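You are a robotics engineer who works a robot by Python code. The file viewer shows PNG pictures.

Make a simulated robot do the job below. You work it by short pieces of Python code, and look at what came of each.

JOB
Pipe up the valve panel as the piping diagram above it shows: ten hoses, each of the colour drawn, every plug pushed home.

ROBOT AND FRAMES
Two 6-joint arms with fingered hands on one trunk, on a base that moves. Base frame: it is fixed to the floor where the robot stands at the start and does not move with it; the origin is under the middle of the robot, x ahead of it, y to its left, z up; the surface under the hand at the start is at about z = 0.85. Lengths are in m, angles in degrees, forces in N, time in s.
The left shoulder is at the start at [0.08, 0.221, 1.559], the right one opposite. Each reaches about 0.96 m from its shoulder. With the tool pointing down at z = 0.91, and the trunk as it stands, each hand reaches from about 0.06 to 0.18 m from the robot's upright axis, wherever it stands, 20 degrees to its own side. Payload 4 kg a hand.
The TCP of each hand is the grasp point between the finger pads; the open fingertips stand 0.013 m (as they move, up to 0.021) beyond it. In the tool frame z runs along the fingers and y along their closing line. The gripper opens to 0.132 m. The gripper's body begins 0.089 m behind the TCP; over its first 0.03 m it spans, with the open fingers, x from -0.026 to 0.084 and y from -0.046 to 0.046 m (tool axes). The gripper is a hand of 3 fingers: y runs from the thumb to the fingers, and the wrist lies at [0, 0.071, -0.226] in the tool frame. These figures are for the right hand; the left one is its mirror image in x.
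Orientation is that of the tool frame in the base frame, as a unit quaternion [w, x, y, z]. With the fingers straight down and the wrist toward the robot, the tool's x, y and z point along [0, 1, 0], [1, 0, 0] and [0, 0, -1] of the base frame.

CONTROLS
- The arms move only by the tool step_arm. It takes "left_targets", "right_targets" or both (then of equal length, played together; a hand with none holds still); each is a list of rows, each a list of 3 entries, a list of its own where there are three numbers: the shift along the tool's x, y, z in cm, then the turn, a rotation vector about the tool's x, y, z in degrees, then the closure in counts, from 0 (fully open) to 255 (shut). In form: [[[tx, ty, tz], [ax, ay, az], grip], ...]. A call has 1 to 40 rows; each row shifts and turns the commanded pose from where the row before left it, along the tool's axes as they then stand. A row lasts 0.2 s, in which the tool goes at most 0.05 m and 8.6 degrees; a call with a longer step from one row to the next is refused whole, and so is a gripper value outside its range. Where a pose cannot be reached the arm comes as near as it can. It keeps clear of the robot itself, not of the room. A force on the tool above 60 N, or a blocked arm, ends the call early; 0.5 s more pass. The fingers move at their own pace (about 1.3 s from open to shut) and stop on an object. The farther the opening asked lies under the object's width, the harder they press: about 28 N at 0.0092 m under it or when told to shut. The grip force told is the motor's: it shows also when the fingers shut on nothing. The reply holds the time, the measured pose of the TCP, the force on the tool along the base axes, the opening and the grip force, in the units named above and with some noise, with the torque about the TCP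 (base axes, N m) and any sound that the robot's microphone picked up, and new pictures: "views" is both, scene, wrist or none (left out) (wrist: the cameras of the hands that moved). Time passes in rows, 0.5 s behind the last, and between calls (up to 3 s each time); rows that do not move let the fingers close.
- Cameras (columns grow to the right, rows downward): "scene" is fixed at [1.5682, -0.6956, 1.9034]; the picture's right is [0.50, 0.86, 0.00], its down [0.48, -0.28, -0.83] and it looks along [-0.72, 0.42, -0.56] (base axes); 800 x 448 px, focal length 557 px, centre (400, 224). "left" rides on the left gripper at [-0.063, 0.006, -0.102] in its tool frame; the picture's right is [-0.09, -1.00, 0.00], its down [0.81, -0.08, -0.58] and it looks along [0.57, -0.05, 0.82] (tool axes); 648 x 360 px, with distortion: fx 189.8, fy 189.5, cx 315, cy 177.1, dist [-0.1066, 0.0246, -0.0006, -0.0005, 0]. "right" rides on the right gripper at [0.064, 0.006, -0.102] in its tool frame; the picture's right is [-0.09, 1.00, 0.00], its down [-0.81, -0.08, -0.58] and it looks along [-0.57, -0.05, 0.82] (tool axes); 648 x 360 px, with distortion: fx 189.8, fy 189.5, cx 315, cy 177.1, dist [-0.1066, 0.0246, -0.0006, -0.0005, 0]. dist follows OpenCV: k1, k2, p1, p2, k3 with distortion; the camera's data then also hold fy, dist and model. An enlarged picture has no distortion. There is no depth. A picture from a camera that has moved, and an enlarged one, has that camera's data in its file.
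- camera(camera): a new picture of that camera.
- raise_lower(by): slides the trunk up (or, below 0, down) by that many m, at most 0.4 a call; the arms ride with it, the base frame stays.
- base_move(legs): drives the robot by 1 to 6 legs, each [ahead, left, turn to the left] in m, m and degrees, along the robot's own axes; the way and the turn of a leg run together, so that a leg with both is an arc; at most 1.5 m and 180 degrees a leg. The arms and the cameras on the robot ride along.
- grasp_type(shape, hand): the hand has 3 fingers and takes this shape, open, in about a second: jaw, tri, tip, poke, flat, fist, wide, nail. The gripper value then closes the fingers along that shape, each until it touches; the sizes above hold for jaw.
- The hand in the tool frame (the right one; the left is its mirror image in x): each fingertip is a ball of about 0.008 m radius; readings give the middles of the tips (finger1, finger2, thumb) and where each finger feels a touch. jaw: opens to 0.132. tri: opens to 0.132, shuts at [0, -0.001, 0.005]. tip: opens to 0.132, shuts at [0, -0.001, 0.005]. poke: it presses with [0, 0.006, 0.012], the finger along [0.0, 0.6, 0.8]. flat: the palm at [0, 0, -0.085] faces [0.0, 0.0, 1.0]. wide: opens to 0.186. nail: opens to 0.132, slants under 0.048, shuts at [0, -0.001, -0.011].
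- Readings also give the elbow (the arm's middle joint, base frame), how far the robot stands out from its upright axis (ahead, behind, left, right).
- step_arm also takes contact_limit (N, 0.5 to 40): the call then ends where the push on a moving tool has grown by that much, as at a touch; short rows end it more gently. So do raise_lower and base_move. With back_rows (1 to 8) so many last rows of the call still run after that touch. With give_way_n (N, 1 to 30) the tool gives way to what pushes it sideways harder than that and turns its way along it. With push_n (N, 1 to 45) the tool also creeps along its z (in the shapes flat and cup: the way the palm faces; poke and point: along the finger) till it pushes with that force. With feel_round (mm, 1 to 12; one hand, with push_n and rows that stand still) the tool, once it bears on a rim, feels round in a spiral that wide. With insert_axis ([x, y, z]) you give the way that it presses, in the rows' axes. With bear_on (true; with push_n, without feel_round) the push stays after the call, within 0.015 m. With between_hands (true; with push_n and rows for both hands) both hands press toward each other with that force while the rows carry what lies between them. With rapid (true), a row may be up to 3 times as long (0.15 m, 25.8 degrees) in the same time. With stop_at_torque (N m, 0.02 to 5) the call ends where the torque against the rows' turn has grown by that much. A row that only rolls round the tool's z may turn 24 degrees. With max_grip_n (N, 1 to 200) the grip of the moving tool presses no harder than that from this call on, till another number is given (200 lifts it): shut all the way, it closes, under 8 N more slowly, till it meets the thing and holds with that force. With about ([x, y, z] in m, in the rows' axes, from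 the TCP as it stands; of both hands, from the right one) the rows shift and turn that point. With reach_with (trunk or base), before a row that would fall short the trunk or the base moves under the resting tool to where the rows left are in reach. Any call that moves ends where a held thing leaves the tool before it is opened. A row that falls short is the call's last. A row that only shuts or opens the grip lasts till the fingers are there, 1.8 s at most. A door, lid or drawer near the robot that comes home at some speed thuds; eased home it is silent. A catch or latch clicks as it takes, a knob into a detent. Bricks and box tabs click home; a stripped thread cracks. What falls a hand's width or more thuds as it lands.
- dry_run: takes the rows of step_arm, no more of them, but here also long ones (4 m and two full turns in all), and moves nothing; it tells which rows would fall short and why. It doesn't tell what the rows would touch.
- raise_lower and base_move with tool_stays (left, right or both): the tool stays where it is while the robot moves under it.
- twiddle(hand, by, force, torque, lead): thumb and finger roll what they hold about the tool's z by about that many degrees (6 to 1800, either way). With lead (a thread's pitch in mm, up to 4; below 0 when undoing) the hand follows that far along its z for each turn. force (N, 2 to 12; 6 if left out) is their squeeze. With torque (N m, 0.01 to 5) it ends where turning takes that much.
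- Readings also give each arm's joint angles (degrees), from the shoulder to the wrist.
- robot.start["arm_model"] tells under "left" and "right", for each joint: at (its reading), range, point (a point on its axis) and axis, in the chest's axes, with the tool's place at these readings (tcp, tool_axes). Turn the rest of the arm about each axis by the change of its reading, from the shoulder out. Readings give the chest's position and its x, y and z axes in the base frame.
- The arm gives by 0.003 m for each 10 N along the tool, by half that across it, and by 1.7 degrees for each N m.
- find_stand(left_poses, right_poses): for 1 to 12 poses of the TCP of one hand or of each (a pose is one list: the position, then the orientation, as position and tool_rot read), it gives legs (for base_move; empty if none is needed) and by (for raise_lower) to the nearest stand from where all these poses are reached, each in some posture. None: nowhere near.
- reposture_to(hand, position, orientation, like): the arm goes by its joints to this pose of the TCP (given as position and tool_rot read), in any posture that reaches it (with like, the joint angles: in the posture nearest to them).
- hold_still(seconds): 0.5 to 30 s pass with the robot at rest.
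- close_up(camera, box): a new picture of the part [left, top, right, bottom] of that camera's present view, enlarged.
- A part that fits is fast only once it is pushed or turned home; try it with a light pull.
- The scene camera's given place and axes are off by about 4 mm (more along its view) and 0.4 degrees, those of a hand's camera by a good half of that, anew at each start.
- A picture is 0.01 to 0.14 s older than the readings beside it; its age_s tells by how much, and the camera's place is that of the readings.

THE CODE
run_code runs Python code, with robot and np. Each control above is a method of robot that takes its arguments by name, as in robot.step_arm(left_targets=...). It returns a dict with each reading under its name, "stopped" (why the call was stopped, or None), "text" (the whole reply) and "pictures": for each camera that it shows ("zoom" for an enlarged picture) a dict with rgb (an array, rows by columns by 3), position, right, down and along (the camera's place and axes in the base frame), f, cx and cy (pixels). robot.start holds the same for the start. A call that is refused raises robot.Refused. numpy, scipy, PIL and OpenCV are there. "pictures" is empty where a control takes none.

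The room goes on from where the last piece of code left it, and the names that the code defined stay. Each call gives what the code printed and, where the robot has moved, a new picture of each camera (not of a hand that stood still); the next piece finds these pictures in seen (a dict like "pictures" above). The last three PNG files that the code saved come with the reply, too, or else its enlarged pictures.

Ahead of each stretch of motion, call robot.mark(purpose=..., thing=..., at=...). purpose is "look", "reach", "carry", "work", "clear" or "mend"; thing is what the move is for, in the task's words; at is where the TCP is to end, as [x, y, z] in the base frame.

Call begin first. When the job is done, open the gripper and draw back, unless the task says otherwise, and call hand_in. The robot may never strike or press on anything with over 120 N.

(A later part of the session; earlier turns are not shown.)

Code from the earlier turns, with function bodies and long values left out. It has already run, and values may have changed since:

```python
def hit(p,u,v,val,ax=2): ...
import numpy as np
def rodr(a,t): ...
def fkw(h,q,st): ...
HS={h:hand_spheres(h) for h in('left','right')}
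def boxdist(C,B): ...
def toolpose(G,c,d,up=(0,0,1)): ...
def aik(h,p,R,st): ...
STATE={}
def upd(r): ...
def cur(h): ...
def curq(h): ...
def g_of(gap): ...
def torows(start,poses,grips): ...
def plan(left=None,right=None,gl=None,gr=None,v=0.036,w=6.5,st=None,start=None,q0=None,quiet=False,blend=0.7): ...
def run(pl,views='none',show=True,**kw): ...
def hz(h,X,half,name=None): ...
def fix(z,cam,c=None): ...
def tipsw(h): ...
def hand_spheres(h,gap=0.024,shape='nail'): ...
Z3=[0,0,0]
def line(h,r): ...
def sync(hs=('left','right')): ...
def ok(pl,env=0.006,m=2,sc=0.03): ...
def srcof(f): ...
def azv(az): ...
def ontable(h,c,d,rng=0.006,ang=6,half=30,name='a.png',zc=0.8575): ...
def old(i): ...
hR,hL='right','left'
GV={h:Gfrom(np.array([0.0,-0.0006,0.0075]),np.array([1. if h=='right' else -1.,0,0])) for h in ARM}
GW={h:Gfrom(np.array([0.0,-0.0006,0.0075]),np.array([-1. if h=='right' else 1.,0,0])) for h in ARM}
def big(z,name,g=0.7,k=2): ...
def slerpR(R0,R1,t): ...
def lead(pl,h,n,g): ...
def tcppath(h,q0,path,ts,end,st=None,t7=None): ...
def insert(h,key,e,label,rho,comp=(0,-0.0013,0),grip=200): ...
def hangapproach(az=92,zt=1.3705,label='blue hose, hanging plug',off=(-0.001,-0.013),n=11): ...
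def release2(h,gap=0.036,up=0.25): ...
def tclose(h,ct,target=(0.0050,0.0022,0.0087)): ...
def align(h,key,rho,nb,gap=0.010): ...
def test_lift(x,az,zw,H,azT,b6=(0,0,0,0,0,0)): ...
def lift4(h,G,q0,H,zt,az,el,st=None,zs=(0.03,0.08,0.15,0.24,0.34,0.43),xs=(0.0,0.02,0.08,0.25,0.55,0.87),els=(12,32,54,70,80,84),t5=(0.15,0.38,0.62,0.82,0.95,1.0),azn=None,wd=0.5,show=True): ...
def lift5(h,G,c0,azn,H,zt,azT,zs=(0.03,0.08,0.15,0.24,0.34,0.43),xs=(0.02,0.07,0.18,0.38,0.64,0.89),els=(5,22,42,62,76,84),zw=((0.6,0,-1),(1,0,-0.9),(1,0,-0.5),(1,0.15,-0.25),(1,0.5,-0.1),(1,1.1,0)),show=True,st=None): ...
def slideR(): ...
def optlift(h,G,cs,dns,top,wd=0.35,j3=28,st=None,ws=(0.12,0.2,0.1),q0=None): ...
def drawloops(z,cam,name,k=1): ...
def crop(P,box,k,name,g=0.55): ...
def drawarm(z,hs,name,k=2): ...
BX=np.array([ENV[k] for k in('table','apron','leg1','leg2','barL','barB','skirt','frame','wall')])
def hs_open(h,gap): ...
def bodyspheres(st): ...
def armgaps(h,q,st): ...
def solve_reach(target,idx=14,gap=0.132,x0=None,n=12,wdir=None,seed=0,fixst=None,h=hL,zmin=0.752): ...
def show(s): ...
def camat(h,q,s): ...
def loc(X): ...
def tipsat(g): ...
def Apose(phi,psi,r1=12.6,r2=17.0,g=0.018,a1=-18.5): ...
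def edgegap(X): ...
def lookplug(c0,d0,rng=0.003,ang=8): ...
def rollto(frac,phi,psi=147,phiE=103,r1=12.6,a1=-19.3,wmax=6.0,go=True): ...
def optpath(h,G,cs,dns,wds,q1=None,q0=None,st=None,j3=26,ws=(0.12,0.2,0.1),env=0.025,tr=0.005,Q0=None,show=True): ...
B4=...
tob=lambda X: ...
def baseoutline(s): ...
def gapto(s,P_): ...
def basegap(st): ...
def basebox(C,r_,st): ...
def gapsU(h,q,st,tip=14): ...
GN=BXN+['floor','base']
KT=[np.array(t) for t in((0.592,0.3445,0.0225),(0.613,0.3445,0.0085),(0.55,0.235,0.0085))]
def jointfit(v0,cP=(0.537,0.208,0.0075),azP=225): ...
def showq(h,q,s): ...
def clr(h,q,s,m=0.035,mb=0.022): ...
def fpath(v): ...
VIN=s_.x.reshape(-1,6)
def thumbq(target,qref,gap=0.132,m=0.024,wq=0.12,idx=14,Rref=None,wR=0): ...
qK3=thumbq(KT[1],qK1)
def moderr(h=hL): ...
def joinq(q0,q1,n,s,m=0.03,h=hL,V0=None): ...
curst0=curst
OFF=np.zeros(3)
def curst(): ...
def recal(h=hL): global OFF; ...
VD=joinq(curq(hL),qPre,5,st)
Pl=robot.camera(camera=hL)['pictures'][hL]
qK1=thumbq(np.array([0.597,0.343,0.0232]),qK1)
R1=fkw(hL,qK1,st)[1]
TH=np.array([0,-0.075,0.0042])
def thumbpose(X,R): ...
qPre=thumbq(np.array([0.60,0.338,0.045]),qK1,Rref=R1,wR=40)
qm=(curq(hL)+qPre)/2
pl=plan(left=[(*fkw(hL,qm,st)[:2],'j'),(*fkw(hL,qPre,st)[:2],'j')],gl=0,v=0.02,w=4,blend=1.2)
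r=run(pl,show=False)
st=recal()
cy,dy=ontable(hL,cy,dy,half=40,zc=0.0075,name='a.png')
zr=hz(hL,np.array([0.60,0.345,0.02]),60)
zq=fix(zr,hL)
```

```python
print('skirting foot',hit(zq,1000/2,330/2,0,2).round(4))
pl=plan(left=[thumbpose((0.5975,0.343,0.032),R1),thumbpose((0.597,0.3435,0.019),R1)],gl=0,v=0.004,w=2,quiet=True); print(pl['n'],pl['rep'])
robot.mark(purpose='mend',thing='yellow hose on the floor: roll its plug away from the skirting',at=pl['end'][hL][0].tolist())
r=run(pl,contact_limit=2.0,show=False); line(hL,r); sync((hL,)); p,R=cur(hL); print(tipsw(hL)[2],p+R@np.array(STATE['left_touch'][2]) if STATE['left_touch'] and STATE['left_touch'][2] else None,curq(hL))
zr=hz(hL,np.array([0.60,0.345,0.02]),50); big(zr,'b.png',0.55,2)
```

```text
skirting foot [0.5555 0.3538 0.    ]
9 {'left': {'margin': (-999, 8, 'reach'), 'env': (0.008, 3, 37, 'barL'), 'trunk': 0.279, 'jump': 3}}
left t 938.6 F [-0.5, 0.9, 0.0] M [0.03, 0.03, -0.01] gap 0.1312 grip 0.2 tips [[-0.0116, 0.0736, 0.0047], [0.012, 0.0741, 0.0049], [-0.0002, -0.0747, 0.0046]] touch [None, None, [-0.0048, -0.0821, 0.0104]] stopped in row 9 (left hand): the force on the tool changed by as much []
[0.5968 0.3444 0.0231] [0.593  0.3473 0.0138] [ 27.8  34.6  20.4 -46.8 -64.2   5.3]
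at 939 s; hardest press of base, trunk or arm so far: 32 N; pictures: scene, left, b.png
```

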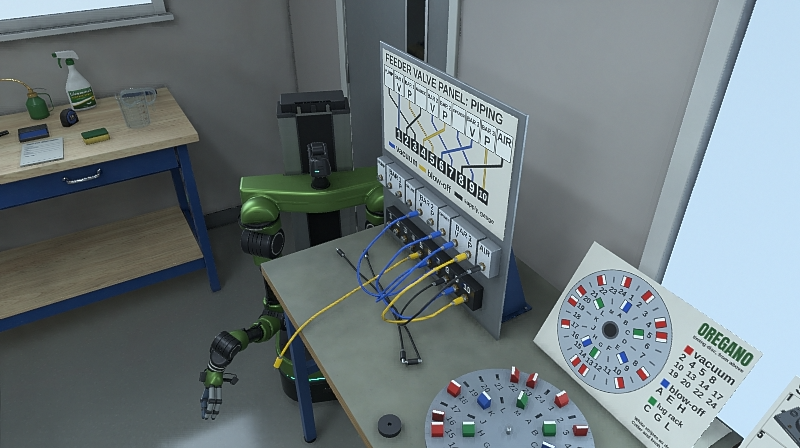

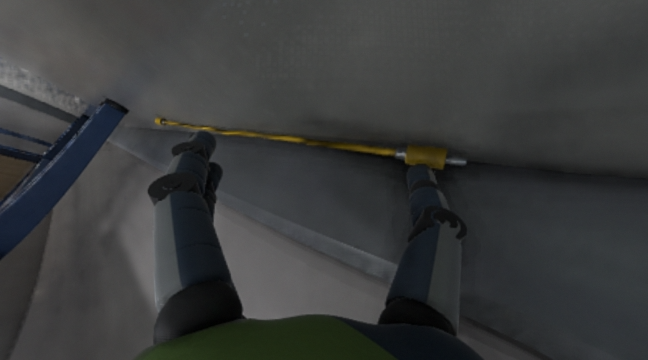

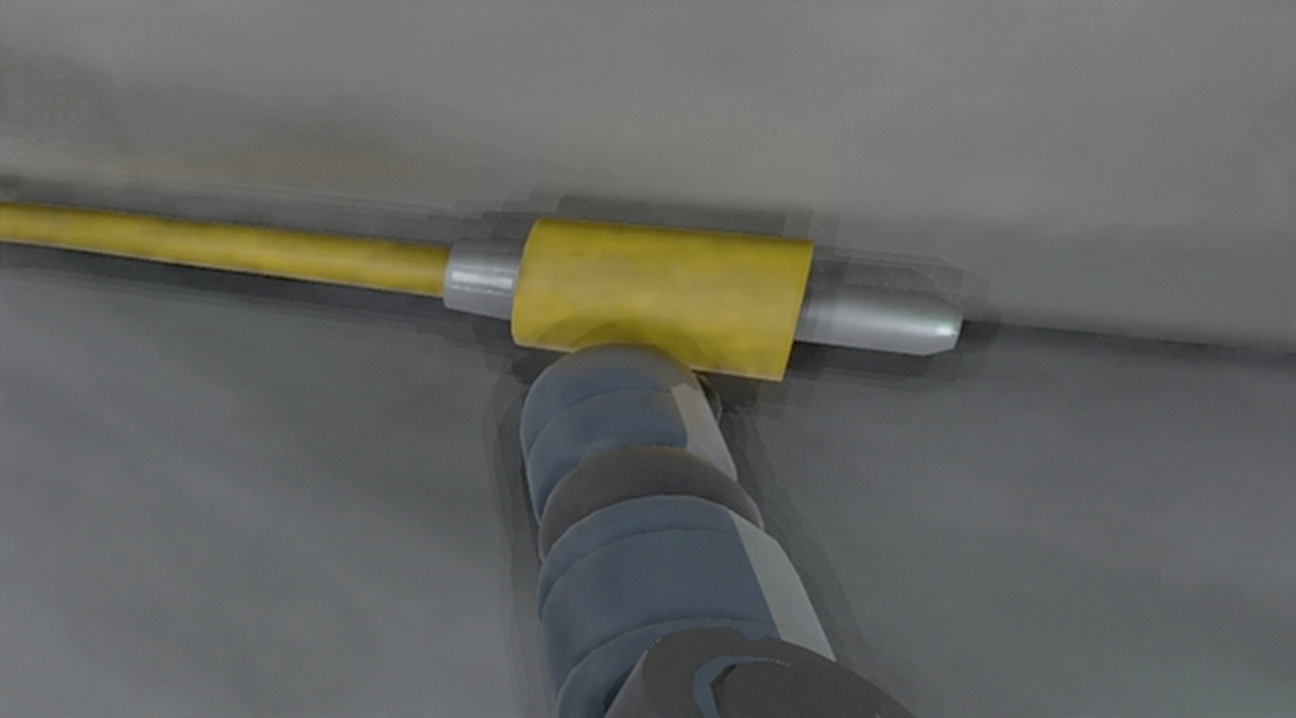

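```python
p,R=cur(hL); rows=[[(R.T@np.array(d)/10).tolist(),Z3,0] for d in((0,-3,-0.9),(0,-4,-0.2),(0,-4,-0.3),(0,-4,-0.6),(0,-4,-0.8))]
r=upd(robot.step_arm(left_targets=rows,contact_limit=9)); line(hL,r); sync((hL,)); p,R=cur(hL); print(tipsw(hL)[2],p+R@np.array(STATE['left_touch'][2]) if STATE['left_touch'] and STATE['left_touch'][2] else None,curq(hL))
cy,dy=ontable(hL,cy+[0,-0.009,0],azv(184),rng=0.008,ang=8,half=40,zc=0.0075,name='a.png')
```

```text
left t 940.2 F [-0.3, -1.6, 3.8] M [0.05, 0.15, 0.08] gap 0.1305 grip 0.0 tips [[-0.0116, 0.0736, 0.0047], [0.012, 0.0741, 0.0049], [-0.0002, -0.0747, 0.0046]] touch [None, None, [-0.0034, -0.0838, 0.0103]]  []
[0.5964 0.3236 0.0225] [0.5916 0.3283 0.0135] [ 25.5  34.4  20.5 -46.2 -65.9   6.8]
plug [0.5961 0.3333 0.0075] [-0.9999  0.0102  0.    ] 0.69 | free z [0.5963 0.3349 0.0066] 0.69
at 940 s; hardest press of base, trunk or arm so far: 32 N; pictures: scene, left, a.png
```

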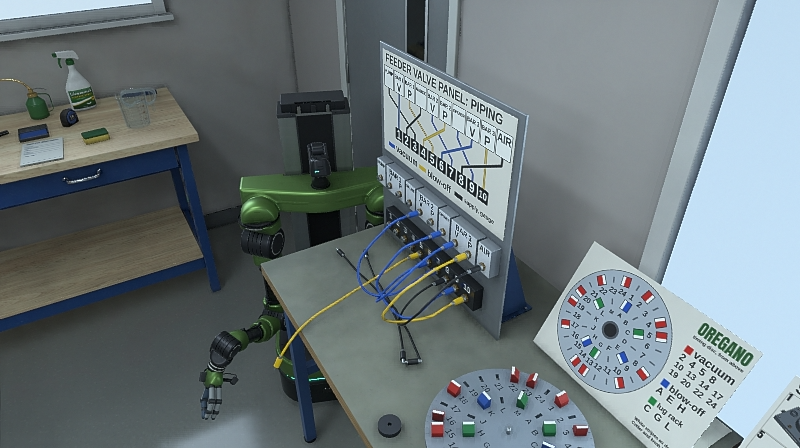

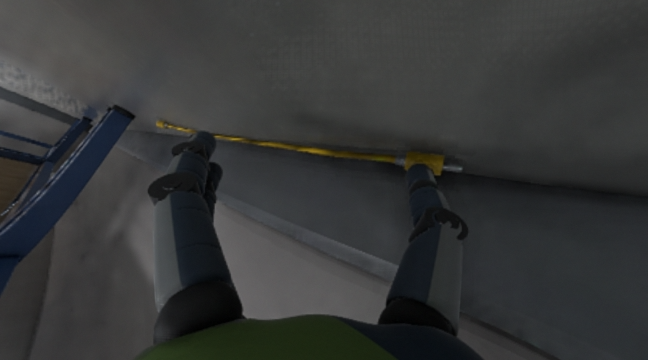

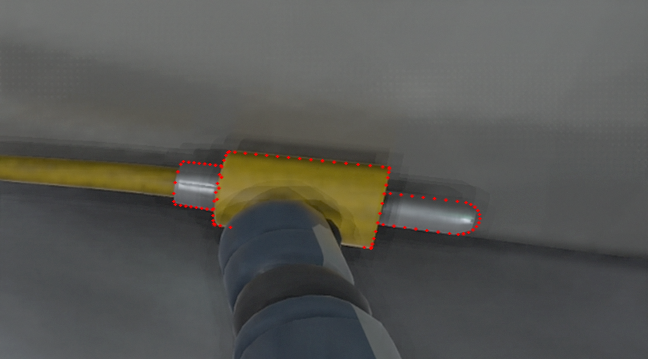

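```python
st=recal(); qK3=thumbq(np.array([0.620,0.3443,0.0115]),qK3,m=0.02); R3=fkw(hL,qK3,st)[1]; p,R=cur(hL); X0=tipsw(hL)[2]
W=[thumbpose(X0+[0,0.001,0.007],R),thumbpose((0.610,0.338,0.030),slerpR(R,R3,0.5)),thumbpose((0.620,0.3435,0.024),slerpR(R,R3,0.85))]
pl=plan(left=W,gl=0,v=0.008,w=3,blend=0.8); print([(GN[g.argmin()],int(g.min()*1e3)) for g in (gapsU(hL,q,st)[1] for q in pl['QQ'][hL])]); assert pl['rep'][hL]['margin'][0]>5
r=run(pl,show=False); line(hL,r); sync((hL,)); print(tipsw(hL)[2],curq(hL))
cy,dy=ontable(hL,cy,dy,rng=0.008,ang=8,half=40,zc=0.0075,name='a.png')
```

```text
model err mm [-0.5 -0.8  1.7] deg [-0.03  0.07  0.16] elbow [0.3255 0.1295 0.4598] [-1.4 -2.7  0.4] q [ 25.5  34.4  20.5 -46.2 -65.9   6.8]
[0.62   0.3443 0.0115] [29.0, 34.0, 19.0, -46.0, -55.0, 12.0] z [ 0.67  0.39 -0.64] y [ 0.74 -0.47  0.48] [('barB', 24), ('skirt', 23), ('wall', 25), ('floor', 23)]
left 7 rows {'margin': (20.4, 0, 'J2'), 'env': (0.007, 3, 37, 'barL'), 'trunk': 0.279, 'jump': 4} end [ 29.  31.  28. -44. -60.   7.]
arm-arm (0.302, 6)
[('barL', 30), ('barL', 18), ('barL', 11), ('barL', 7), ('barL', 7), ('barL', 10), ('barL', 11)]
left t 942.1 F [-0.1, 0.3, 1.0] M [0.0, 0.0, 0.02] gap 0.1299 grip 0.2 tips [[-0.0116, 0.0736, 0.0047], [0.012, 0.0741, 0.0049], [-0.0002, -0.0747, 0.0046]] touch None  []
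[0.6226 0.3429 0.0223] [ 29.2  31.1  27.8 -44.  -59.6   7.1]
plug [0.5984 0.3316 0.0075] [-1.      0.0091  0.    ] 0.68 | free z [0.5985 0.3309 0.0082] 0.68
at 942 s; hardest press of base, trunk or arm so far: 32 N; pictures: scene, left, a.png
```

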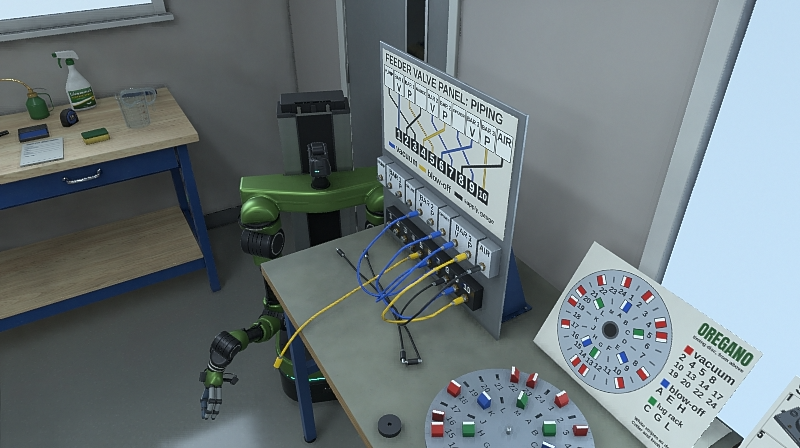

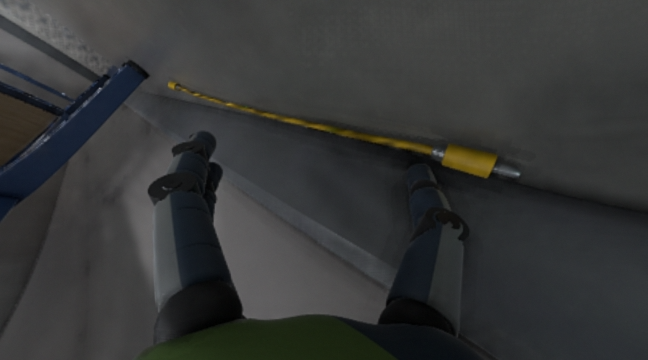

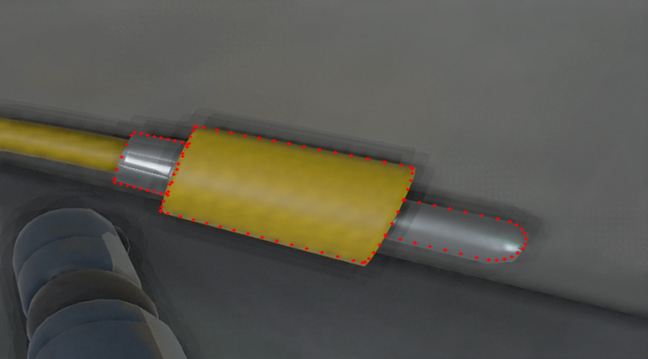

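```python
st=recal(); qK3=thumbq(np.array([0.621,0.3437,0.0085]),qK3,m=0.02); R3=fkw(hL,qK3,st)[1]; p,R=cur(hL)
pl=plan(left=[thumbpose((0.6215,0.3436,0.017),slerpR(R,R3,0.35)),thumbpose((0.621,0.3437,0.0085),R3)],gl=0,v=0.003,w=1.5,quiet=True); G_=[gapsU(hL,q,st)[1] for q in pl['QQ'][hL]]; print([(GN[g.argmin()],int(g.min()*1e3)) for g in G_],[round(q[2]) for q in pl['QQ'][hL]]); assert pl['rep'][hL]['margin'][0]>5 and min(g.min() for g in G_)>0.008
r=run(pl,contact_limit=2.0,show=False); line(hL,r); sync((hL,)); p,R=cur(hL); print(tipsw(hL)[2],p+R@np.array(STATE['left_touch'][2]) if STATE['left_touch'] and STATE['left_touch'][2] else None,curq(hL))
cy,dy=ontable(hL,cy,dy,rng=0.005,ang=8,half=40,zc=0.0075,name='a.png')
```

```text
model err mm [-0.2 -2.1  0.9] deg [ 0.08  0.02 -0.01] elbow [0.3076 0.1441 0.4454] [-1.9 -1.3 -1.1] q [ 29.2  31.1  27.8 -44.  -59.6   7.1]
[0.621  0.3437 0.0085] [30.0, 32.0, 22.0, -46.0, -54.0, 12.0] z [ 0.68  0.39 -0.62] y [ 0.72 -0.47  0.5 ] [('leg2', 26), ('barL', 19), ('barB', 25), ('skirt', 23), ('wall', 26), ('floor', 20)]
[('barL', 13), ('barL', 14), ('barL', 15), ('barL', 16), ('barL', 18), ('barL', 18)] [27, 27, 25, 24, 23, 23]
left t 944.0 F [-0.9, -0.9, 1.7] M [0.04, 0.11, 0.07] gap 0.1318 grip 0.0 tips [[-0.0116, 0.0736, 0.0047], [0.012, 0.0741, 0.0049], [-0.0001, -0.0749, 0.0052]] touch [None, None, [-0.0048, -0.0841, 0.0097]] stopped in row 6 (left hand): the force on the tool changed by as much []
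[0.6206 0.3457 0.0109] [0.6165 0.3481 0.0007] [ 29.6  31.4  24.9 -45.3 -56.   10.4]
plug [0.5974 0.3324 0.0075] [-0.9993  0.0362  0.    ] 0.69 | free z [0.5974 0.3324 0.0075] 0.69
at 944 s; hardest press of base, trunk or arm so far: 32 N; pictures: scene, left, a.png
```

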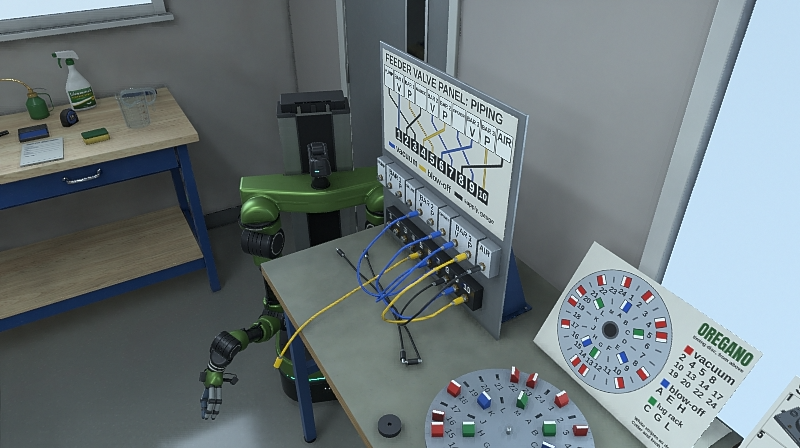

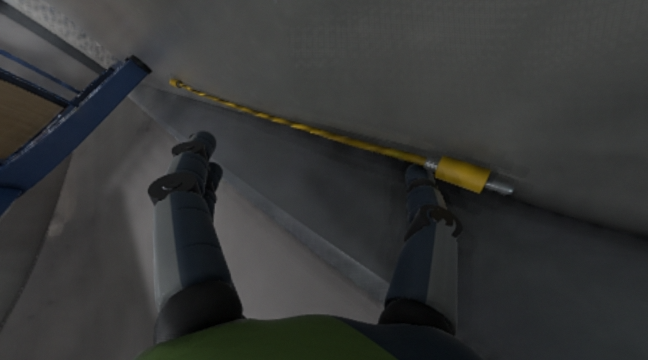

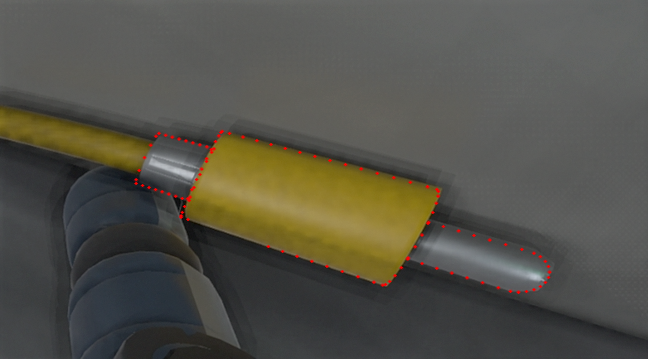

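```python
st=recal(); q=curq(hL); gpP=toolpose(GV[hL],(0.537,0.208,0.0075),azv(225)); R0_=cur(hL)[1]; W=[]
for X,t in zip(((0.6195,0.335,0.0122),(0.613,0.312,0.012),(0.598,0.285,0.0118),(0.577,0.258,0.0113),(0.553,0.234,0.011)),(0.02,0.18,0.4,0.62,0.8)):
    q=thumbq(np.array(X),q,m=0.021,wq=0.02,Rref=slerpR(R0_,gpP[1],t*0.8),wR=25); W.append((*fkw(hL,q,st)[:2],'j'))
pl=plan(left=W,gl=0,v=0.011,w=3,blend=1.0); G_=[gapsU(hL,q,st)[1] for q in pl['QQ'][hL]]; print([(GN[g.argmin()],int(g.min()*1e3)) for g in G_]); print([round(float((p_+R_@TH)[2])*1e3,1) for p_,R_ in pl['poses'][hL]])
assert pl['rep'][hL]['margin'][0]>5 and min(g.min() for g in G_)>0.012
robot.mark(purpose='mend',thing='yellow hose on the floor: draw its plug out from the skirting',at=pl['end'][hL][0].tolist())
r=run(pl,show=False); line(hL,r); sync((hL,)); print(tipsw(hL),curq(hL))
Pl=robot.camera(camera=hL)['pictures'][hL]; big(Pl,'c.png',0.55,2)
```

```text
model err mm [-0.5  1.6 -0.4] deg [-0.03 -0.02 -0.02] elbow [0.3112 0.147  0.4504] [0.8 2.  1.8] q [ 29.6  31.4  24.9 -45.3 -56.   10.4]
[0.6195 0.335  0.0122] [28.0, 32.0, 23.0, -45.0, -57.0, 11.0] z [ 0.66  0.39 -0.64] y [ 0.74 -0.48  0.48] [('barL', 20), ('floor', 24)]
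[0.613 0.312 0.012] [27.0, 32.0, 26.0, -40.0, -62.0, 2.0] z [ 0.61  0.33 -0.72] y [ 0.76 -0.5   0.42] [('barL', 20), ('floor', 23)]
[0.598  0.285  0.0118] [25.0, 32.0, 28.0, -35.0, -69.0, -8.0] z [ 0.52  0.25 -0.82] y [ 0.78 -0.53  0.33] [('barL', 21), ('floor', 23)]
[0.577  0.258  0.0113] [23.0, 33.0, 27.0, -32.0, -75.0, -15.0] z [ 0.4   0.18 -0.9 ] y [ 0.78 -0.57  0.24] [('floor', 23)]
[0.553 0.234 0.011] [21.0, 32.0, 28.0, -30.0, -80.0, -22.0] z [ 0.3   0.12 -0.95] y [ 0.78 -0.61  0.16] [('barL', 23), ('floor', 22)]
left 16 rows {'margin': (22.2, 1, 'J2'), 'env': (0.009, 0, 15, 'skirt'), 'trunk': 0.285, 'jump': 3} end [ 21.  32.  28. -30. -80. -22.]
arm-arm (0.302, 15)
[('barL', 14), ('barL', 18), ('barL', 20), ('barL', 20), ('barL', 20), ('barL', 20), ('barL', 20), ('barL', 21), ('barL', 22), ('floor', 22), ('floor', 22), ('floor', 22), ('floor', 22), ('floor', 22), ('floor', 22), ('floor', 22)]
[11.5, 11.7, 11.8, 11.7, 11.6, 11.4, 11.4, 11.3, 11.1, 10.9, 10.9, 10.8, 10.6, 10.6, 10.7, 10.8]
left t 948.0 F [0.6, -0.8, 0.7] M [0.01, -0.02, -0.02] gap 0.1317 grip 0.0 tips [[-0.0116, 0.0736, 0.0047], [0.012, 0.0741, 0.0049], [-0.0009, -0.0749, 0.0038]] touch None  []
[[0.6632 0.1338 0.0326]
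 [0.6768 0.152  0.0389]
 [0.5539 0.2324 0.0105]] [ 21.7  32.2  29.  -29.3 -79.7 -21.9]
at 948 s; hardest press of base, trunk or arm so far: 32 N; pictures: scene, left, c.png
```

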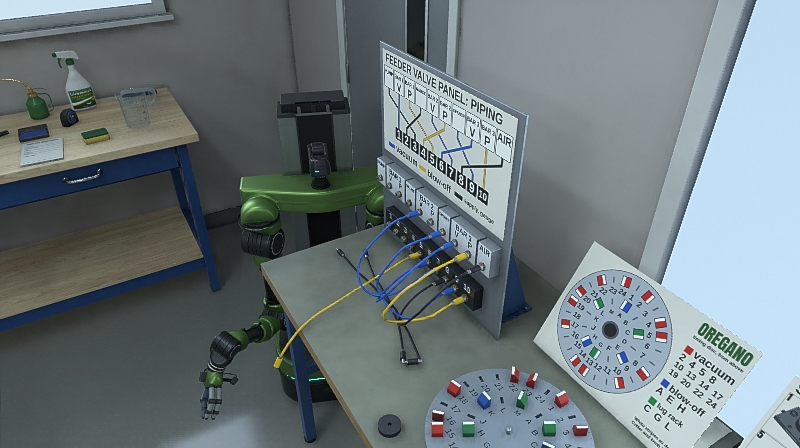

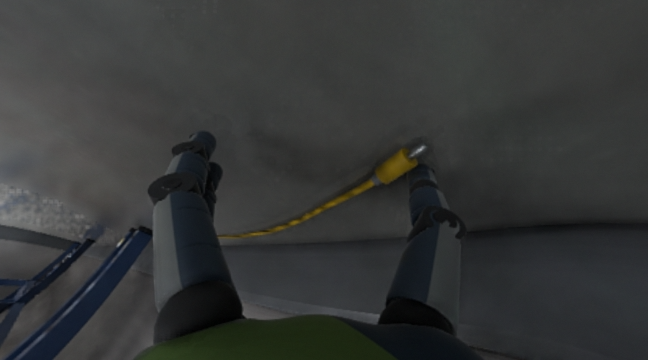

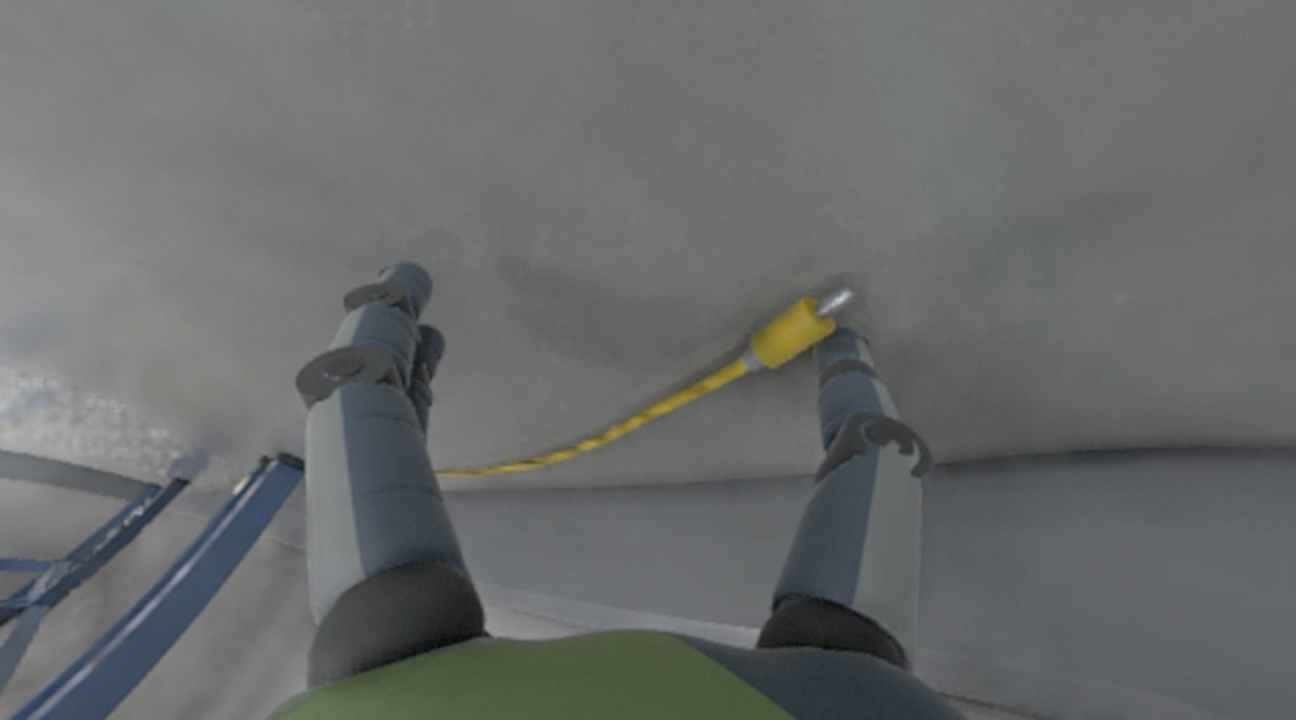

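```python
plf=fix(Pl,hL); g=hit(plf,397,167,0.0075,2); g2=hit(plf,425,148,0.0075,2); cy,dy=ontable(hL,g,g2-g,rng=0.006,ang=10,half=36,zc=0.0075,name='a.png'); azy=np.degrees(np.arctan2(dy[1],dy[0]))%360; print(azy)
print([hit(plf,u,v,0.003,2)[:2].round(3).tolist() for u,v in((360,189),(320,210),(280,228),(240,236))])
st=recal(); HS[hL]=hand_spheres(hL,0.021,'jaw')
def repU(pR,s=None):
    s=s or curst(); a=aik(hL,pR[0],pR[1],s)
    return 'none' if not a else (a[0].round().tolist(),[(n_,int(x*1e3)) for n_,x in zip(GN,gapsU(hL,a[0],s,None)[1]) if x<0.028 and n_!='floor'])
for da in(-8,0,8):
    gp=toolpose(GV[hL],cy,azv(azy+da)); print(da,'flipped',repU(gp),'pre',repU((gp[0]+[0,0,0.02],gp[1])),'| plain',repU(toolpose(GW[hL],cy,azv(azy+da))))
```

```text
plug [0.5684 0.2212 0.0075] [-0.8794 -0.476   0.    ] 0.69 | free z [0.5689 0.2236 0.0053] 0.74
208.42417462309032
[[0.605, 0.243], [0.66, 0.264], [0.747, 0.293], [0.862, 0.308]]
model err mm [-1.1 -0.7 -0.2] deg [0.   0.14 0.09] elbow [0.3188 0.1125 0.4523] [ 1.9 -2.8  0.9] q [ 21.7  32.2  29.  -29.3 -79.7 -21.9]
-8 flipped none pre ([26.0, 30.0, 35.0, -39.0, -80.0, -62.0], [('barL', 3)]) | plain ([42.0, 28.0, 34.0, 43.0, -69.0, 71.0], [('leg2', -28), ('barL', -20), ('barB', -30)])
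0 flipped none pre ([26.0, 33.0, 29.0, -37.0, -82.0, -55.0], [('barL', 25)]) | plain ([42.0, 25.0, 40.0, 44.0, -66.0, 78.0], [('leg2', -26), ('barL', -36), ('barB', -23)])
8 flipped none pre none | plain ([41.0, 22.0, 44.0, 45.0, -62.0, 85.0], [('leg2', -21), ('barL', -44), ('barB', -15)])
at 948 s; hardest press of base, trunk or arm so far: 32 N; pictures: a.png
```

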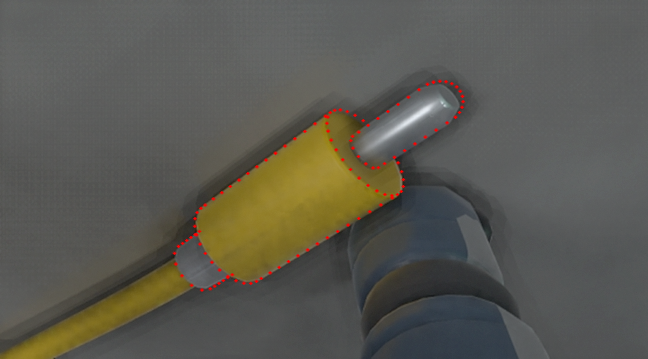

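```python
import time
print(cur(hL)); print(curq(hL)); print(curst()); print('OFF',OFF)
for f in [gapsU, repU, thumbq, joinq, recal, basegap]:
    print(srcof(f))
print(GN)
```

```text
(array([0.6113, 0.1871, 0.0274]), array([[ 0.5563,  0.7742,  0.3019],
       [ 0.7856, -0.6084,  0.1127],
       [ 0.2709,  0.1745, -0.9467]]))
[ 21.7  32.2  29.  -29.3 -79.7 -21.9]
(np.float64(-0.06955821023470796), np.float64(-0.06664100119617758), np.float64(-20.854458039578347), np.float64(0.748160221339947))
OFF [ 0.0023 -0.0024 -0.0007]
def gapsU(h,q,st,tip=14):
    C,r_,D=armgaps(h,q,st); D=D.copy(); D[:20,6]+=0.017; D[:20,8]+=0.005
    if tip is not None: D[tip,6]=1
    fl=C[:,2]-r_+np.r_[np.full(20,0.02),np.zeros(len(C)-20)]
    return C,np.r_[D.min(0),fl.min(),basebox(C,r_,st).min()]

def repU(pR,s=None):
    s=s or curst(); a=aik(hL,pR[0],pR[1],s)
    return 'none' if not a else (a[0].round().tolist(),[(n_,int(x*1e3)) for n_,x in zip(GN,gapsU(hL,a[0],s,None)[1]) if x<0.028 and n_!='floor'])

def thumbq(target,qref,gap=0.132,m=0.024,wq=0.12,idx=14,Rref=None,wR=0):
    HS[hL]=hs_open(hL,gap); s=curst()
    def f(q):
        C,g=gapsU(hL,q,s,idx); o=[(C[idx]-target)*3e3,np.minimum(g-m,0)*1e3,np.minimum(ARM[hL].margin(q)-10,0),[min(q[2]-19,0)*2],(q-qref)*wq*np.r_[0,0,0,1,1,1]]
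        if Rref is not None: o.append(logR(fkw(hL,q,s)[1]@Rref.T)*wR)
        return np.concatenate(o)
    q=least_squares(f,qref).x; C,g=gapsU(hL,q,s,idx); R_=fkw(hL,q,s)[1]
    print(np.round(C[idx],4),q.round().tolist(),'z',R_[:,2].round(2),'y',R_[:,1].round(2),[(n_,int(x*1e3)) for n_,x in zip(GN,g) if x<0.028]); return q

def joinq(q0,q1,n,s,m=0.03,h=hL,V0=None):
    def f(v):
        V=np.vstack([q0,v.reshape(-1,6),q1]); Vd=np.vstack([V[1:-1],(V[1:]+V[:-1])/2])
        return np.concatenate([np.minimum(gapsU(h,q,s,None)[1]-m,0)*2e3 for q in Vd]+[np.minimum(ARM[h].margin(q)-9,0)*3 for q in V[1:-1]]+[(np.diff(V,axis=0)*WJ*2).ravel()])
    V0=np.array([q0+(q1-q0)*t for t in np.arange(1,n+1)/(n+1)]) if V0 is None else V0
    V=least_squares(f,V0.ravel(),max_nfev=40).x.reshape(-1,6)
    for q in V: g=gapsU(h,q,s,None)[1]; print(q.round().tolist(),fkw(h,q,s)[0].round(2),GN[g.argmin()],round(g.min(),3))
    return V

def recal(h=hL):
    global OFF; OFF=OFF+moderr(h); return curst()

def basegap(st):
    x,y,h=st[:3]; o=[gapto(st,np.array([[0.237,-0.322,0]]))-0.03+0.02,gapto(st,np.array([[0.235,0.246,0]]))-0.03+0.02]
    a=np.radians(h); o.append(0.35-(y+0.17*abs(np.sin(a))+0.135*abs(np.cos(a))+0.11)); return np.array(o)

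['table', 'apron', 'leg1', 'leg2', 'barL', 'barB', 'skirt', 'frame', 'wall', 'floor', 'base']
at 948 s; hardest press of base, trunk or arm so far: 32 N; pictures: none, as the robot has not moved
```

```python
from PIL import Image
a=robot.camera(camera='left')['pictures']['left']; Image.fromarray(a['rgb']).resize((1296,720)).save('a.png')
a=robot.camera(camera='scene')['pictures']['scene']; Image.fromarray(a['rgb']).resize((1200,672)).save('b.png')
```

```text
at 948 s; hardest press of base, trunk or arm so far: 32 N; pictures: a.png, b.png
```

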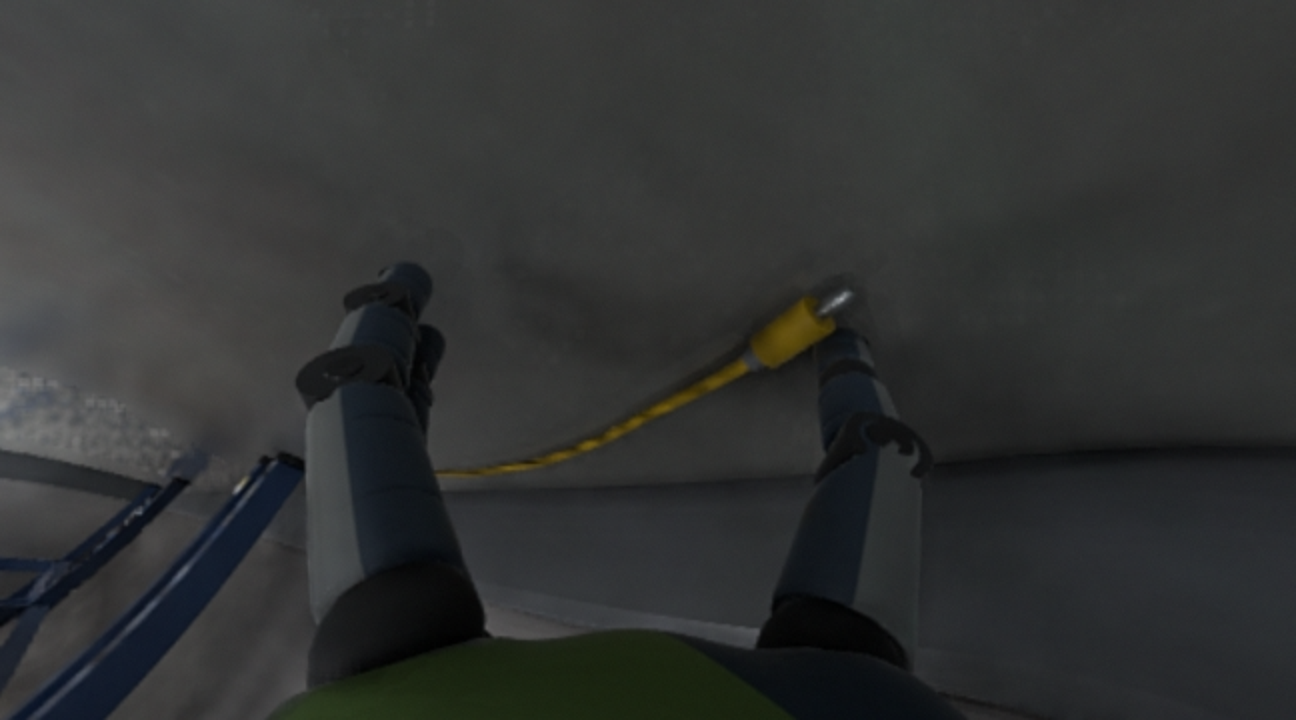

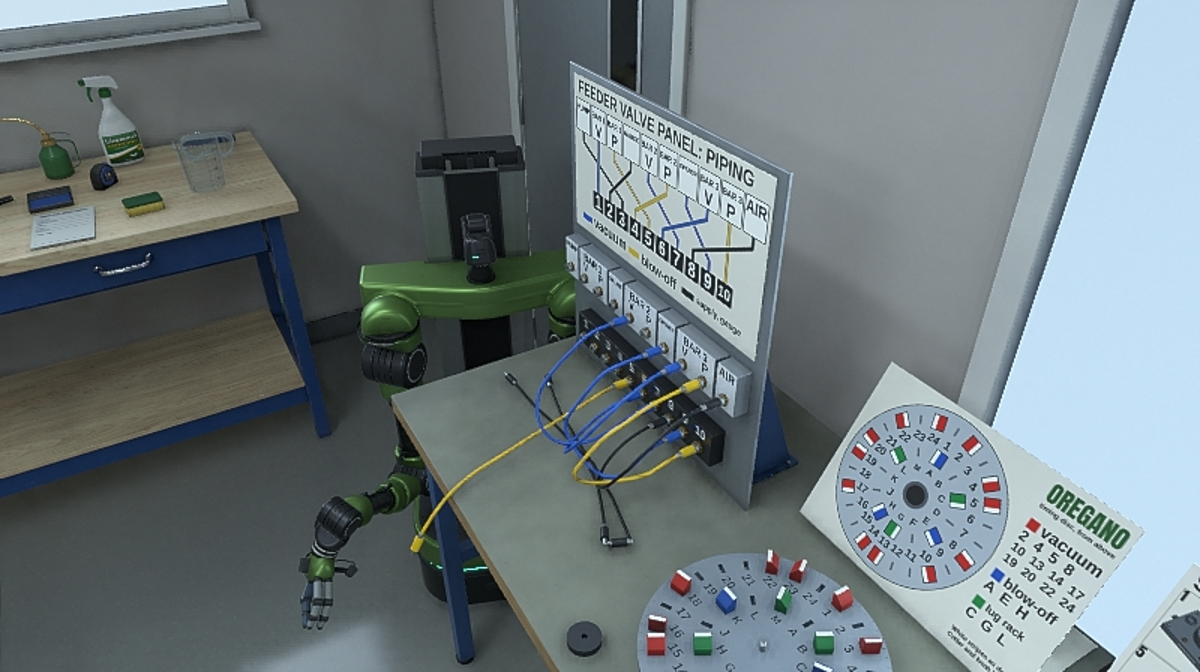

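```python
st=curst(); print(cy,azy); HS[hL]=hand_spheres(hL,0.021,'jaw')
print(GV[hL],GW[hL])
def tilted(c,az,th):
    p,R=toolpose(GV[hL],c,azv(az)); ax=np.cross([0,0,1],azv(az)); Rt=rodr(ax,np.radians(th)); return (np.array(c)+Rt@(p-np.array(c)),Rt@R)
for th in (0,2,3,4,5,6,8): 
    g=tilted(cy,azy,th); print(th,g[1][:,2].round(2),repU(g))
for dx,dy_,dh in ((0.008,0,0),(0.012,0,0),(0.016,0,0),(0.01,0.01,0),(0,0,-2),(0,0,-3),(0,0,-4),(0.005,0,-3)):
    s=(st[0]+dx,st[1]+dy_,st[2]+dh,st[3]); print(dx,dy_,dh,repU(tilted(cy,azy,0),s),(basegap(s)*1e3).round(),round(gapto(s,B4),3))
for c,az in (((0.56,0.20,0.0075),215),((0.55,0.19,0.0075),215),((0.53,0.19,0.0075),212),((0.50,0.17,0.0075),215),((0.47,0.12,0.0075),225),((0.45,0.05,0.0075),240)):
    print(c,az,repU(tilted(c,az,0)))
print(np.round(VD)); print(VIN)
```

```text
[0.5684 0.2212 0.0075] 208.42417462309032
(array([[-1.,  0.,  0.],
       [ 0.,  1.,  0.],
       [ 0.,  0., -1.]]), array([0.    , 0.0006, 0.0075])) (array([[ 1.,  0.,  0.],
       [ 0., -1.,  0.],
       [ 0.,  0., -1.]]), array([ 0.    , -0.0006,  0.0075]))
0 [ 0.  0. -1.] none
2 [ 0.03  0.02 -1.  ] none
3 [ 0.05  0.02 -1.  ] none
4 [ 0.06  0.03 -1.  ] ([25.0, 33.0, 24.0, -39.0, -77.0, -49.0], [('barL', 27)])
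5 [ 0.08  0.04 -1.  ] ([25.0, 32.0, 27.0, -39.0, -77.0, -49.0], [('barL', 16)])
6 [ 0.09  0.05 -0.99] ([25.0, 30.0, 30.0, -39.0, -78.0, -49.0], [('barL', 6)])
8 [ 0.12  0.07 -0.99] ([24.0, 28.0, 34.0, -40.0, -78.0, -48.0], [('barL', -8)])
0.008 0 0 none [ 80. 143. 120.] 0.048
0.012 0 0 ([26.0, 35.0, 21.0, -37.0, -77.0, -51.0], []) [ 76. 141. 120.] 0.047
0.016 0 0 ([26.0, 32.0, 26.0, -37.0, -79.0, -53.0], []) [ 72. 140. 120.] 0.045
0.01 0.01 0 none [ 82. 133. 110.] 0.038
0 0 -2 none [ 92. 151. 116.] 0.051
0 0 -3 none [ 94. 154. 114.] 0.05
0 0 -4 none [ 95. 157. 113.] 0.05
0.005 0 -3 ([30.0, 34.0, 23.0, -38.0, -78.0, -53.0], []) [ 89. 152. 114.] 0.048
(0.56, 0.2, 0.0075) 215 none
(0.55, 0.19, 0.0075) 215 ([23.0, 34.0, 23.0, -33.0, -83.0, -45.0], [])
(0.53, 0.19, 0.0075) 212 ([23.0, 25.0, 39.0, -34.0, -87.0, -51.0], [('barL', -24)])
(0.5, 0.17, 0.0075) 215 ([21.0, 18.0, 49.0, -32.0, -93.0, -49.0], [('barL', -55)])
(0.47, 0.12, 0.0075) 225 ([15.0, 15.0, 55.0, -25.0, -101.0, -37.0], [('barL', -59), ('base', 5)])
(0.45, 0.05, 0.0075) 240 ([8.0, 15.0, 55.0, -12.0, -108.0, -17.0], [('barL', -59), ('base', 1)])
[[  7.  39.  67. -32. -65.  -4.]
 [ 11.  38.  60. -35. -67.  -3.]
 [ 15.  37.  52. -37. -69.  -2.]
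 [ 18.  36.  44. -40. -72.  -0.]
 [ 22.  34.  37. -42. -74.   1.]]
[[-16.6694  -4.2885 138.4295  22.1781 -93.3367 -37.0564]
 [-10.1797   5.2197 127.0497  -4.109  -80.0078 -11.3707]
 [ -7.3606  14.3015 111.3445 -16.7072 -70.8323  -6.0042]
 [ -4.1264  23.3478  96.7688 -23.2519 -64.9875  -4.958 ]
 [ -0.3198  32.3716  83.7962 -26.7118 -62.075   -4.8487]
 [  4.1262  41.3837  72.6018 -29.4598 -61.3734  -4.7994]]
at 948 s; hardest press of base, trunk or arm so far: 32 N; pictures: none, as the robot has not moved
```

```python
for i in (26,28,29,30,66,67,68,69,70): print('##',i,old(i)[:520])
st=curst()
for dx in (0,0.013):
    C,r_=bodyspheres((st[0]+dx,st[1]+0.002,st[2],st[3])); print(dx,((boxdist(C,BX)-r_[:,None]).min(0)*1e3).round())
```

```text
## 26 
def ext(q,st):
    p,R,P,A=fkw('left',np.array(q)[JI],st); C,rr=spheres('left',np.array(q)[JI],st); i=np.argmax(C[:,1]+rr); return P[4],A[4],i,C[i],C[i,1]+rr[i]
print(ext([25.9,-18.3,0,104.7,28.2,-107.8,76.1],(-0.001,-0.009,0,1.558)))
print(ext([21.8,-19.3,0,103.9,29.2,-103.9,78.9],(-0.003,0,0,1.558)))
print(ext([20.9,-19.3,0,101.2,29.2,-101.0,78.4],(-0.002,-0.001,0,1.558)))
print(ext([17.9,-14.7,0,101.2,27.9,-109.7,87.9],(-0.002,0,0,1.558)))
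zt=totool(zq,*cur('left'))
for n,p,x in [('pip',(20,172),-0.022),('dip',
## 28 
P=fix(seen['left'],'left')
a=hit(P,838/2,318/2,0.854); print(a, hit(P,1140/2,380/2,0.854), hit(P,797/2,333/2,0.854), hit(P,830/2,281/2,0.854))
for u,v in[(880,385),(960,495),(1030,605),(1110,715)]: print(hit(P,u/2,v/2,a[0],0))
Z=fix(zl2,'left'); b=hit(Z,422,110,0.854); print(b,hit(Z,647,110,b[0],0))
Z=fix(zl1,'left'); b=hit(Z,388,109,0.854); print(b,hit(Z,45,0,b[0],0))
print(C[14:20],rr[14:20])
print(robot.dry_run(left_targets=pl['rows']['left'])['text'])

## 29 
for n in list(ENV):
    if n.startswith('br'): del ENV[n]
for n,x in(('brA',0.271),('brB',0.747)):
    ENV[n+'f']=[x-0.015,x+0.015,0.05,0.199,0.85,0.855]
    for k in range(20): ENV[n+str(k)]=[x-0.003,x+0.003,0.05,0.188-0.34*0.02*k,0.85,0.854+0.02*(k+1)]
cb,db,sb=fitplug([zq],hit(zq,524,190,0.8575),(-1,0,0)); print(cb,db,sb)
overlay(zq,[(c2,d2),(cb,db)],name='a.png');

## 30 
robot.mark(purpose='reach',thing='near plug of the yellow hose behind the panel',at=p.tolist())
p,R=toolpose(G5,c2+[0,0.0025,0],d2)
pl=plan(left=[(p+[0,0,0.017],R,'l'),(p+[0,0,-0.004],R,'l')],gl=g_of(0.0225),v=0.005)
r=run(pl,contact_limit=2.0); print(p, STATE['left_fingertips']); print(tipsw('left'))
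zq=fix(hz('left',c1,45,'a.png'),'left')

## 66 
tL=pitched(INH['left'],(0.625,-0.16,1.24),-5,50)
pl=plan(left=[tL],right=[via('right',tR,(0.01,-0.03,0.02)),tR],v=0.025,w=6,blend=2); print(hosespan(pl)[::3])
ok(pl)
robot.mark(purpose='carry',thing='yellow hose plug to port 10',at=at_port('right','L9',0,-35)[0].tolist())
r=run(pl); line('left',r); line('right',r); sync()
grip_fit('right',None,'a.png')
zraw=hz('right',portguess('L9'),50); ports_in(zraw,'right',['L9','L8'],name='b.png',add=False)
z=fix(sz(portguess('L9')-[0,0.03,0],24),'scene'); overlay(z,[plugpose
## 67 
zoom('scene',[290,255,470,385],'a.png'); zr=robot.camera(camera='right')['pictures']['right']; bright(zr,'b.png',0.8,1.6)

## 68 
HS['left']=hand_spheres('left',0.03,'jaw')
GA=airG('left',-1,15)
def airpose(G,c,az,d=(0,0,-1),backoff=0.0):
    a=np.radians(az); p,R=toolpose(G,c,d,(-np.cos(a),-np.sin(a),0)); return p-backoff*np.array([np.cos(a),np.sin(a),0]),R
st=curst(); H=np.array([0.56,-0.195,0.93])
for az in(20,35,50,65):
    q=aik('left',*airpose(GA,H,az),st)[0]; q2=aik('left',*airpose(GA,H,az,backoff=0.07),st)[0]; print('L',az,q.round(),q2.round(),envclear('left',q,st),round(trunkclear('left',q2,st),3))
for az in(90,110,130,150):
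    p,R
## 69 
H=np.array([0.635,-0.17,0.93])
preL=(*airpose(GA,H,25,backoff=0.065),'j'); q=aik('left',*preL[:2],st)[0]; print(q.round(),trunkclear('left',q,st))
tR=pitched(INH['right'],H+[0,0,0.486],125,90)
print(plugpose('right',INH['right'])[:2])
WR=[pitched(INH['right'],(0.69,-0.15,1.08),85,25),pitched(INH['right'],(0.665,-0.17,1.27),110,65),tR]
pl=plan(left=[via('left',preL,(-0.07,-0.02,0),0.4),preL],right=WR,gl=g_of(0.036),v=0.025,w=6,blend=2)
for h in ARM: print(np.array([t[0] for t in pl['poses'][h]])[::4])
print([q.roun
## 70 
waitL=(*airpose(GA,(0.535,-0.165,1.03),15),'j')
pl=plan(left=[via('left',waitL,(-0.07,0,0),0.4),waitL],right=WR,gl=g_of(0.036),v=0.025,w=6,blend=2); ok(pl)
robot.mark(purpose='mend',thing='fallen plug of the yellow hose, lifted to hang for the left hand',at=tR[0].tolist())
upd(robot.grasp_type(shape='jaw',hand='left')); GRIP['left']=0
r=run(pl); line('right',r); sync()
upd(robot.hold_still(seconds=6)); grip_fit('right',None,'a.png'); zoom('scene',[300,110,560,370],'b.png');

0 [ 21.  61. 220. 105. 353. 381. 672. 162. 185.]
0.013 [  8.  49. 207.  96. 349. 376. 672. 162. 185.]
at 948 s; hardest press of base, trunk or arm so far: 32 N; pictures: none, as the robot has not moved
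```

```python
st=recal()
for c in ((0.556,0.2145),(0.553,0.213),(0.55,0.211)): print(c,repU(tilted((*c,0.0075),azy,0)))
gp=tilted(cy,azy,4.3); print(repU(gp)); pre=(gp[0]+[0.004,0.002,0.024],gp[1]); print('pre',repU(pre))
p,R=cur(hL); mid=(p*0.6+pre[0]*0.4+[0.004,0.002,0.016],slerpR(R,pre[1],0.4)); print('mid',repU(mid))
up_=(p+[0.0,0.002,0.012],R); print('up',repU(up_))
pl=plan(left=[(*up_,'l'),(*mid,'j'),(*pre,'j')],gl=g_of(0.021),v=0.012,w=4.5,blend=1.0); G_=[gapsU(hL,q,st,None)[1] for q in pl['QQ'][hL]]; print([(GN[g.argmin()],int(g.min()*1e3)) for g in G_]); print([round(q[2]) for q in pl['QQ'][hL]]); print([r_[2] for r_ in pl['rows'][hL]]); print([round(float(p_[2])*1e3) for p_,R_ in pl['poses'][hL]])
```

```text
model err mm [0. 0. 0.] deg [0.   0.14 0.09] elbow [0.3188 0.1125 0.4523] [ 3.  -2.1  1.1] q [ 21.7  32.2  29.  -29.3 -79.7 -21.9]
(0.556, 0.2145) ([25.0, 34.0, 23.0, -37.0, -78.0, -51.0], [])
(0.553, 0.213) ([25.0, 32.0, 26.0, -37.0, -80.0, -52.0], [('barL', 22)])
(0.55, 0.211) ([25.0, 31.0, 29.0, -36.0, -81.0, -53.0], [('barL', 12)])
([25.0, 33.0, 25.0, -39.0, -77.0, -49.0], [('barL', 23)])
pre ([25.0, 28.0, 38.0, -38.0, -83.0, -54.0], [('barL', -6)])
mid ([24.0, 29.0, 40.0, -33.0, -86.0, -38.0], [('barL', -2)])
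up ([22.0, 30.0, 36.0, -29.0, -84.0, -24.0], [('barL', 4)])
left 10 rows {'margin': (28.5, 0, 'J2'), 'env': (-0.006, 9, 37, 'barL'), 'trunk': 0.266, 'jump': 5} end [ 25.  28.  38. -38. -83. -54.]
arm-arm (0.302, 9)
[('barL', 18), ('barL', 8), ('barL', 2), ('barL', 0), ('barL', -2), ('barL', -3), ('barL', -4), ('barL', -5), ('barL', -5), ('barL', -6)]
[31, 34, 37, 38, 39, 39, 39, 39, 38, 38]
[215, 215, 215, 215, 215, 215, 215, 215, 215, 215]
[30, 36, 42, 45, 46, 45, 43, 41, 39, 39]
at 948 s; hardest press of base, trunk or arm so far: 32 N; pictures: none, as the robot has not moved
```

```python
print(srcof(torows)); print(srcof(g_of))
st=curst(); p0,R0=cur(hL); gp=tilted(cy,azy,4.3); dax=azv(azy); lat=np.cross(dax,[0,0,1]); print('lat',lat)
def thumbtool(gap): return np.array([0,-(gap/2+0.009),0.004+0.008*np.sin(np.pi*gap/0.132)])
X0=tipsw(hL)[2]; endp=gp[0]+[0,0,0.008]-0.007*dax; X1=endp+gp[1]@thumbtool(0.022); print(X0,X1)
PP=[];GG=[]
for t in np.linspace(0,1,10)[1:]:
    s_=t*t*(3-2*t); gap=0.132+(0.022-0.132)*s_; R=slerpR(R0,gp[1],s_); X=X0+(X1-X0)*min(1,s_*1.3)+(lat*0.005+np.array([0,0,0.003]))*np.sin(np.pi*t)
    p=X-R@thumbtool(gap); f1=p+R@np.array([0.012,gap/2+0.008,thumbtool(gap)[2]]); f2=p+R@np.array([-0.012,gap/2+0.008,thumbtool(gap)[2]])
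    PP.append((p,R)); GG.append(g_of(gap)); print(round(t,2),repU((p,R)),'thumb',round((X-cy)@lat*1e3),round(X[2]*1e3),'fing z',round(f1[2]*1e3),round(f2[2]*1e3),round((f1-cy)@lat*1e3))
```

```text
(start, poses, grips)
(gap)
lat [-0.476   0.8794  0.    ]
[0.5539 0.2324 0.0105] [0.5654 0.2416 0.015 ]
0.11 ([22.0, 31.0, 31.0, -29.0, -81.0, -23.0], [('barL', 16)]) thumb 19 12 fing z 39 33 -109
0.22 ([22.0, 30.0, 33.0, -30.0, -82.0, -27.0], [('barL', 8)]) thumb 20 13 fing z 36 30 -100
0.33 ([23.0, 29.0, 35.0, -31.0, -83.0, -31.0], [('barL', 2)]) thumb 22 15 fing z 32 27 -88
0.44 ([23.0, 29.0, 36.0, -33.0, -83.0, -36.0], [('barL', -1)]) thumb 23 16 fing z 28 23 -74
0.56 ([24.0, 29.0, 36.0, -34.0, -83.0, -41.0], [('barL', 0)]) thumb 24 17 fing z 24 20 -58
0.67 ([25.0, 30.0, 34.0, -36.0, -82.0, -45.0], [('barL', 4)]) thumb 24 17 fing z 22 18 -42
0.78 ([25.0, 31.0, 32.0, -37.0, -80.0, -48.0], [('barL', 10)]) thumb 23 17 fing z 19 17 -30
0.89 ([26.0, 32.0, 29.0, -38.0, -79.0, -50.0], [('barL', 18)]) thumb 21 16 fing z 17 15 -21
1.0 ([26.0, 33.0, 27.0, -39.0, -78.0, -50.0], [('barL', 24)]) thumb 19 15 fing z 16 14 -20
at 948 s; hardest press of base, trunk or arm so far: 32 N; pictures: none, as the robot has not moved
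```

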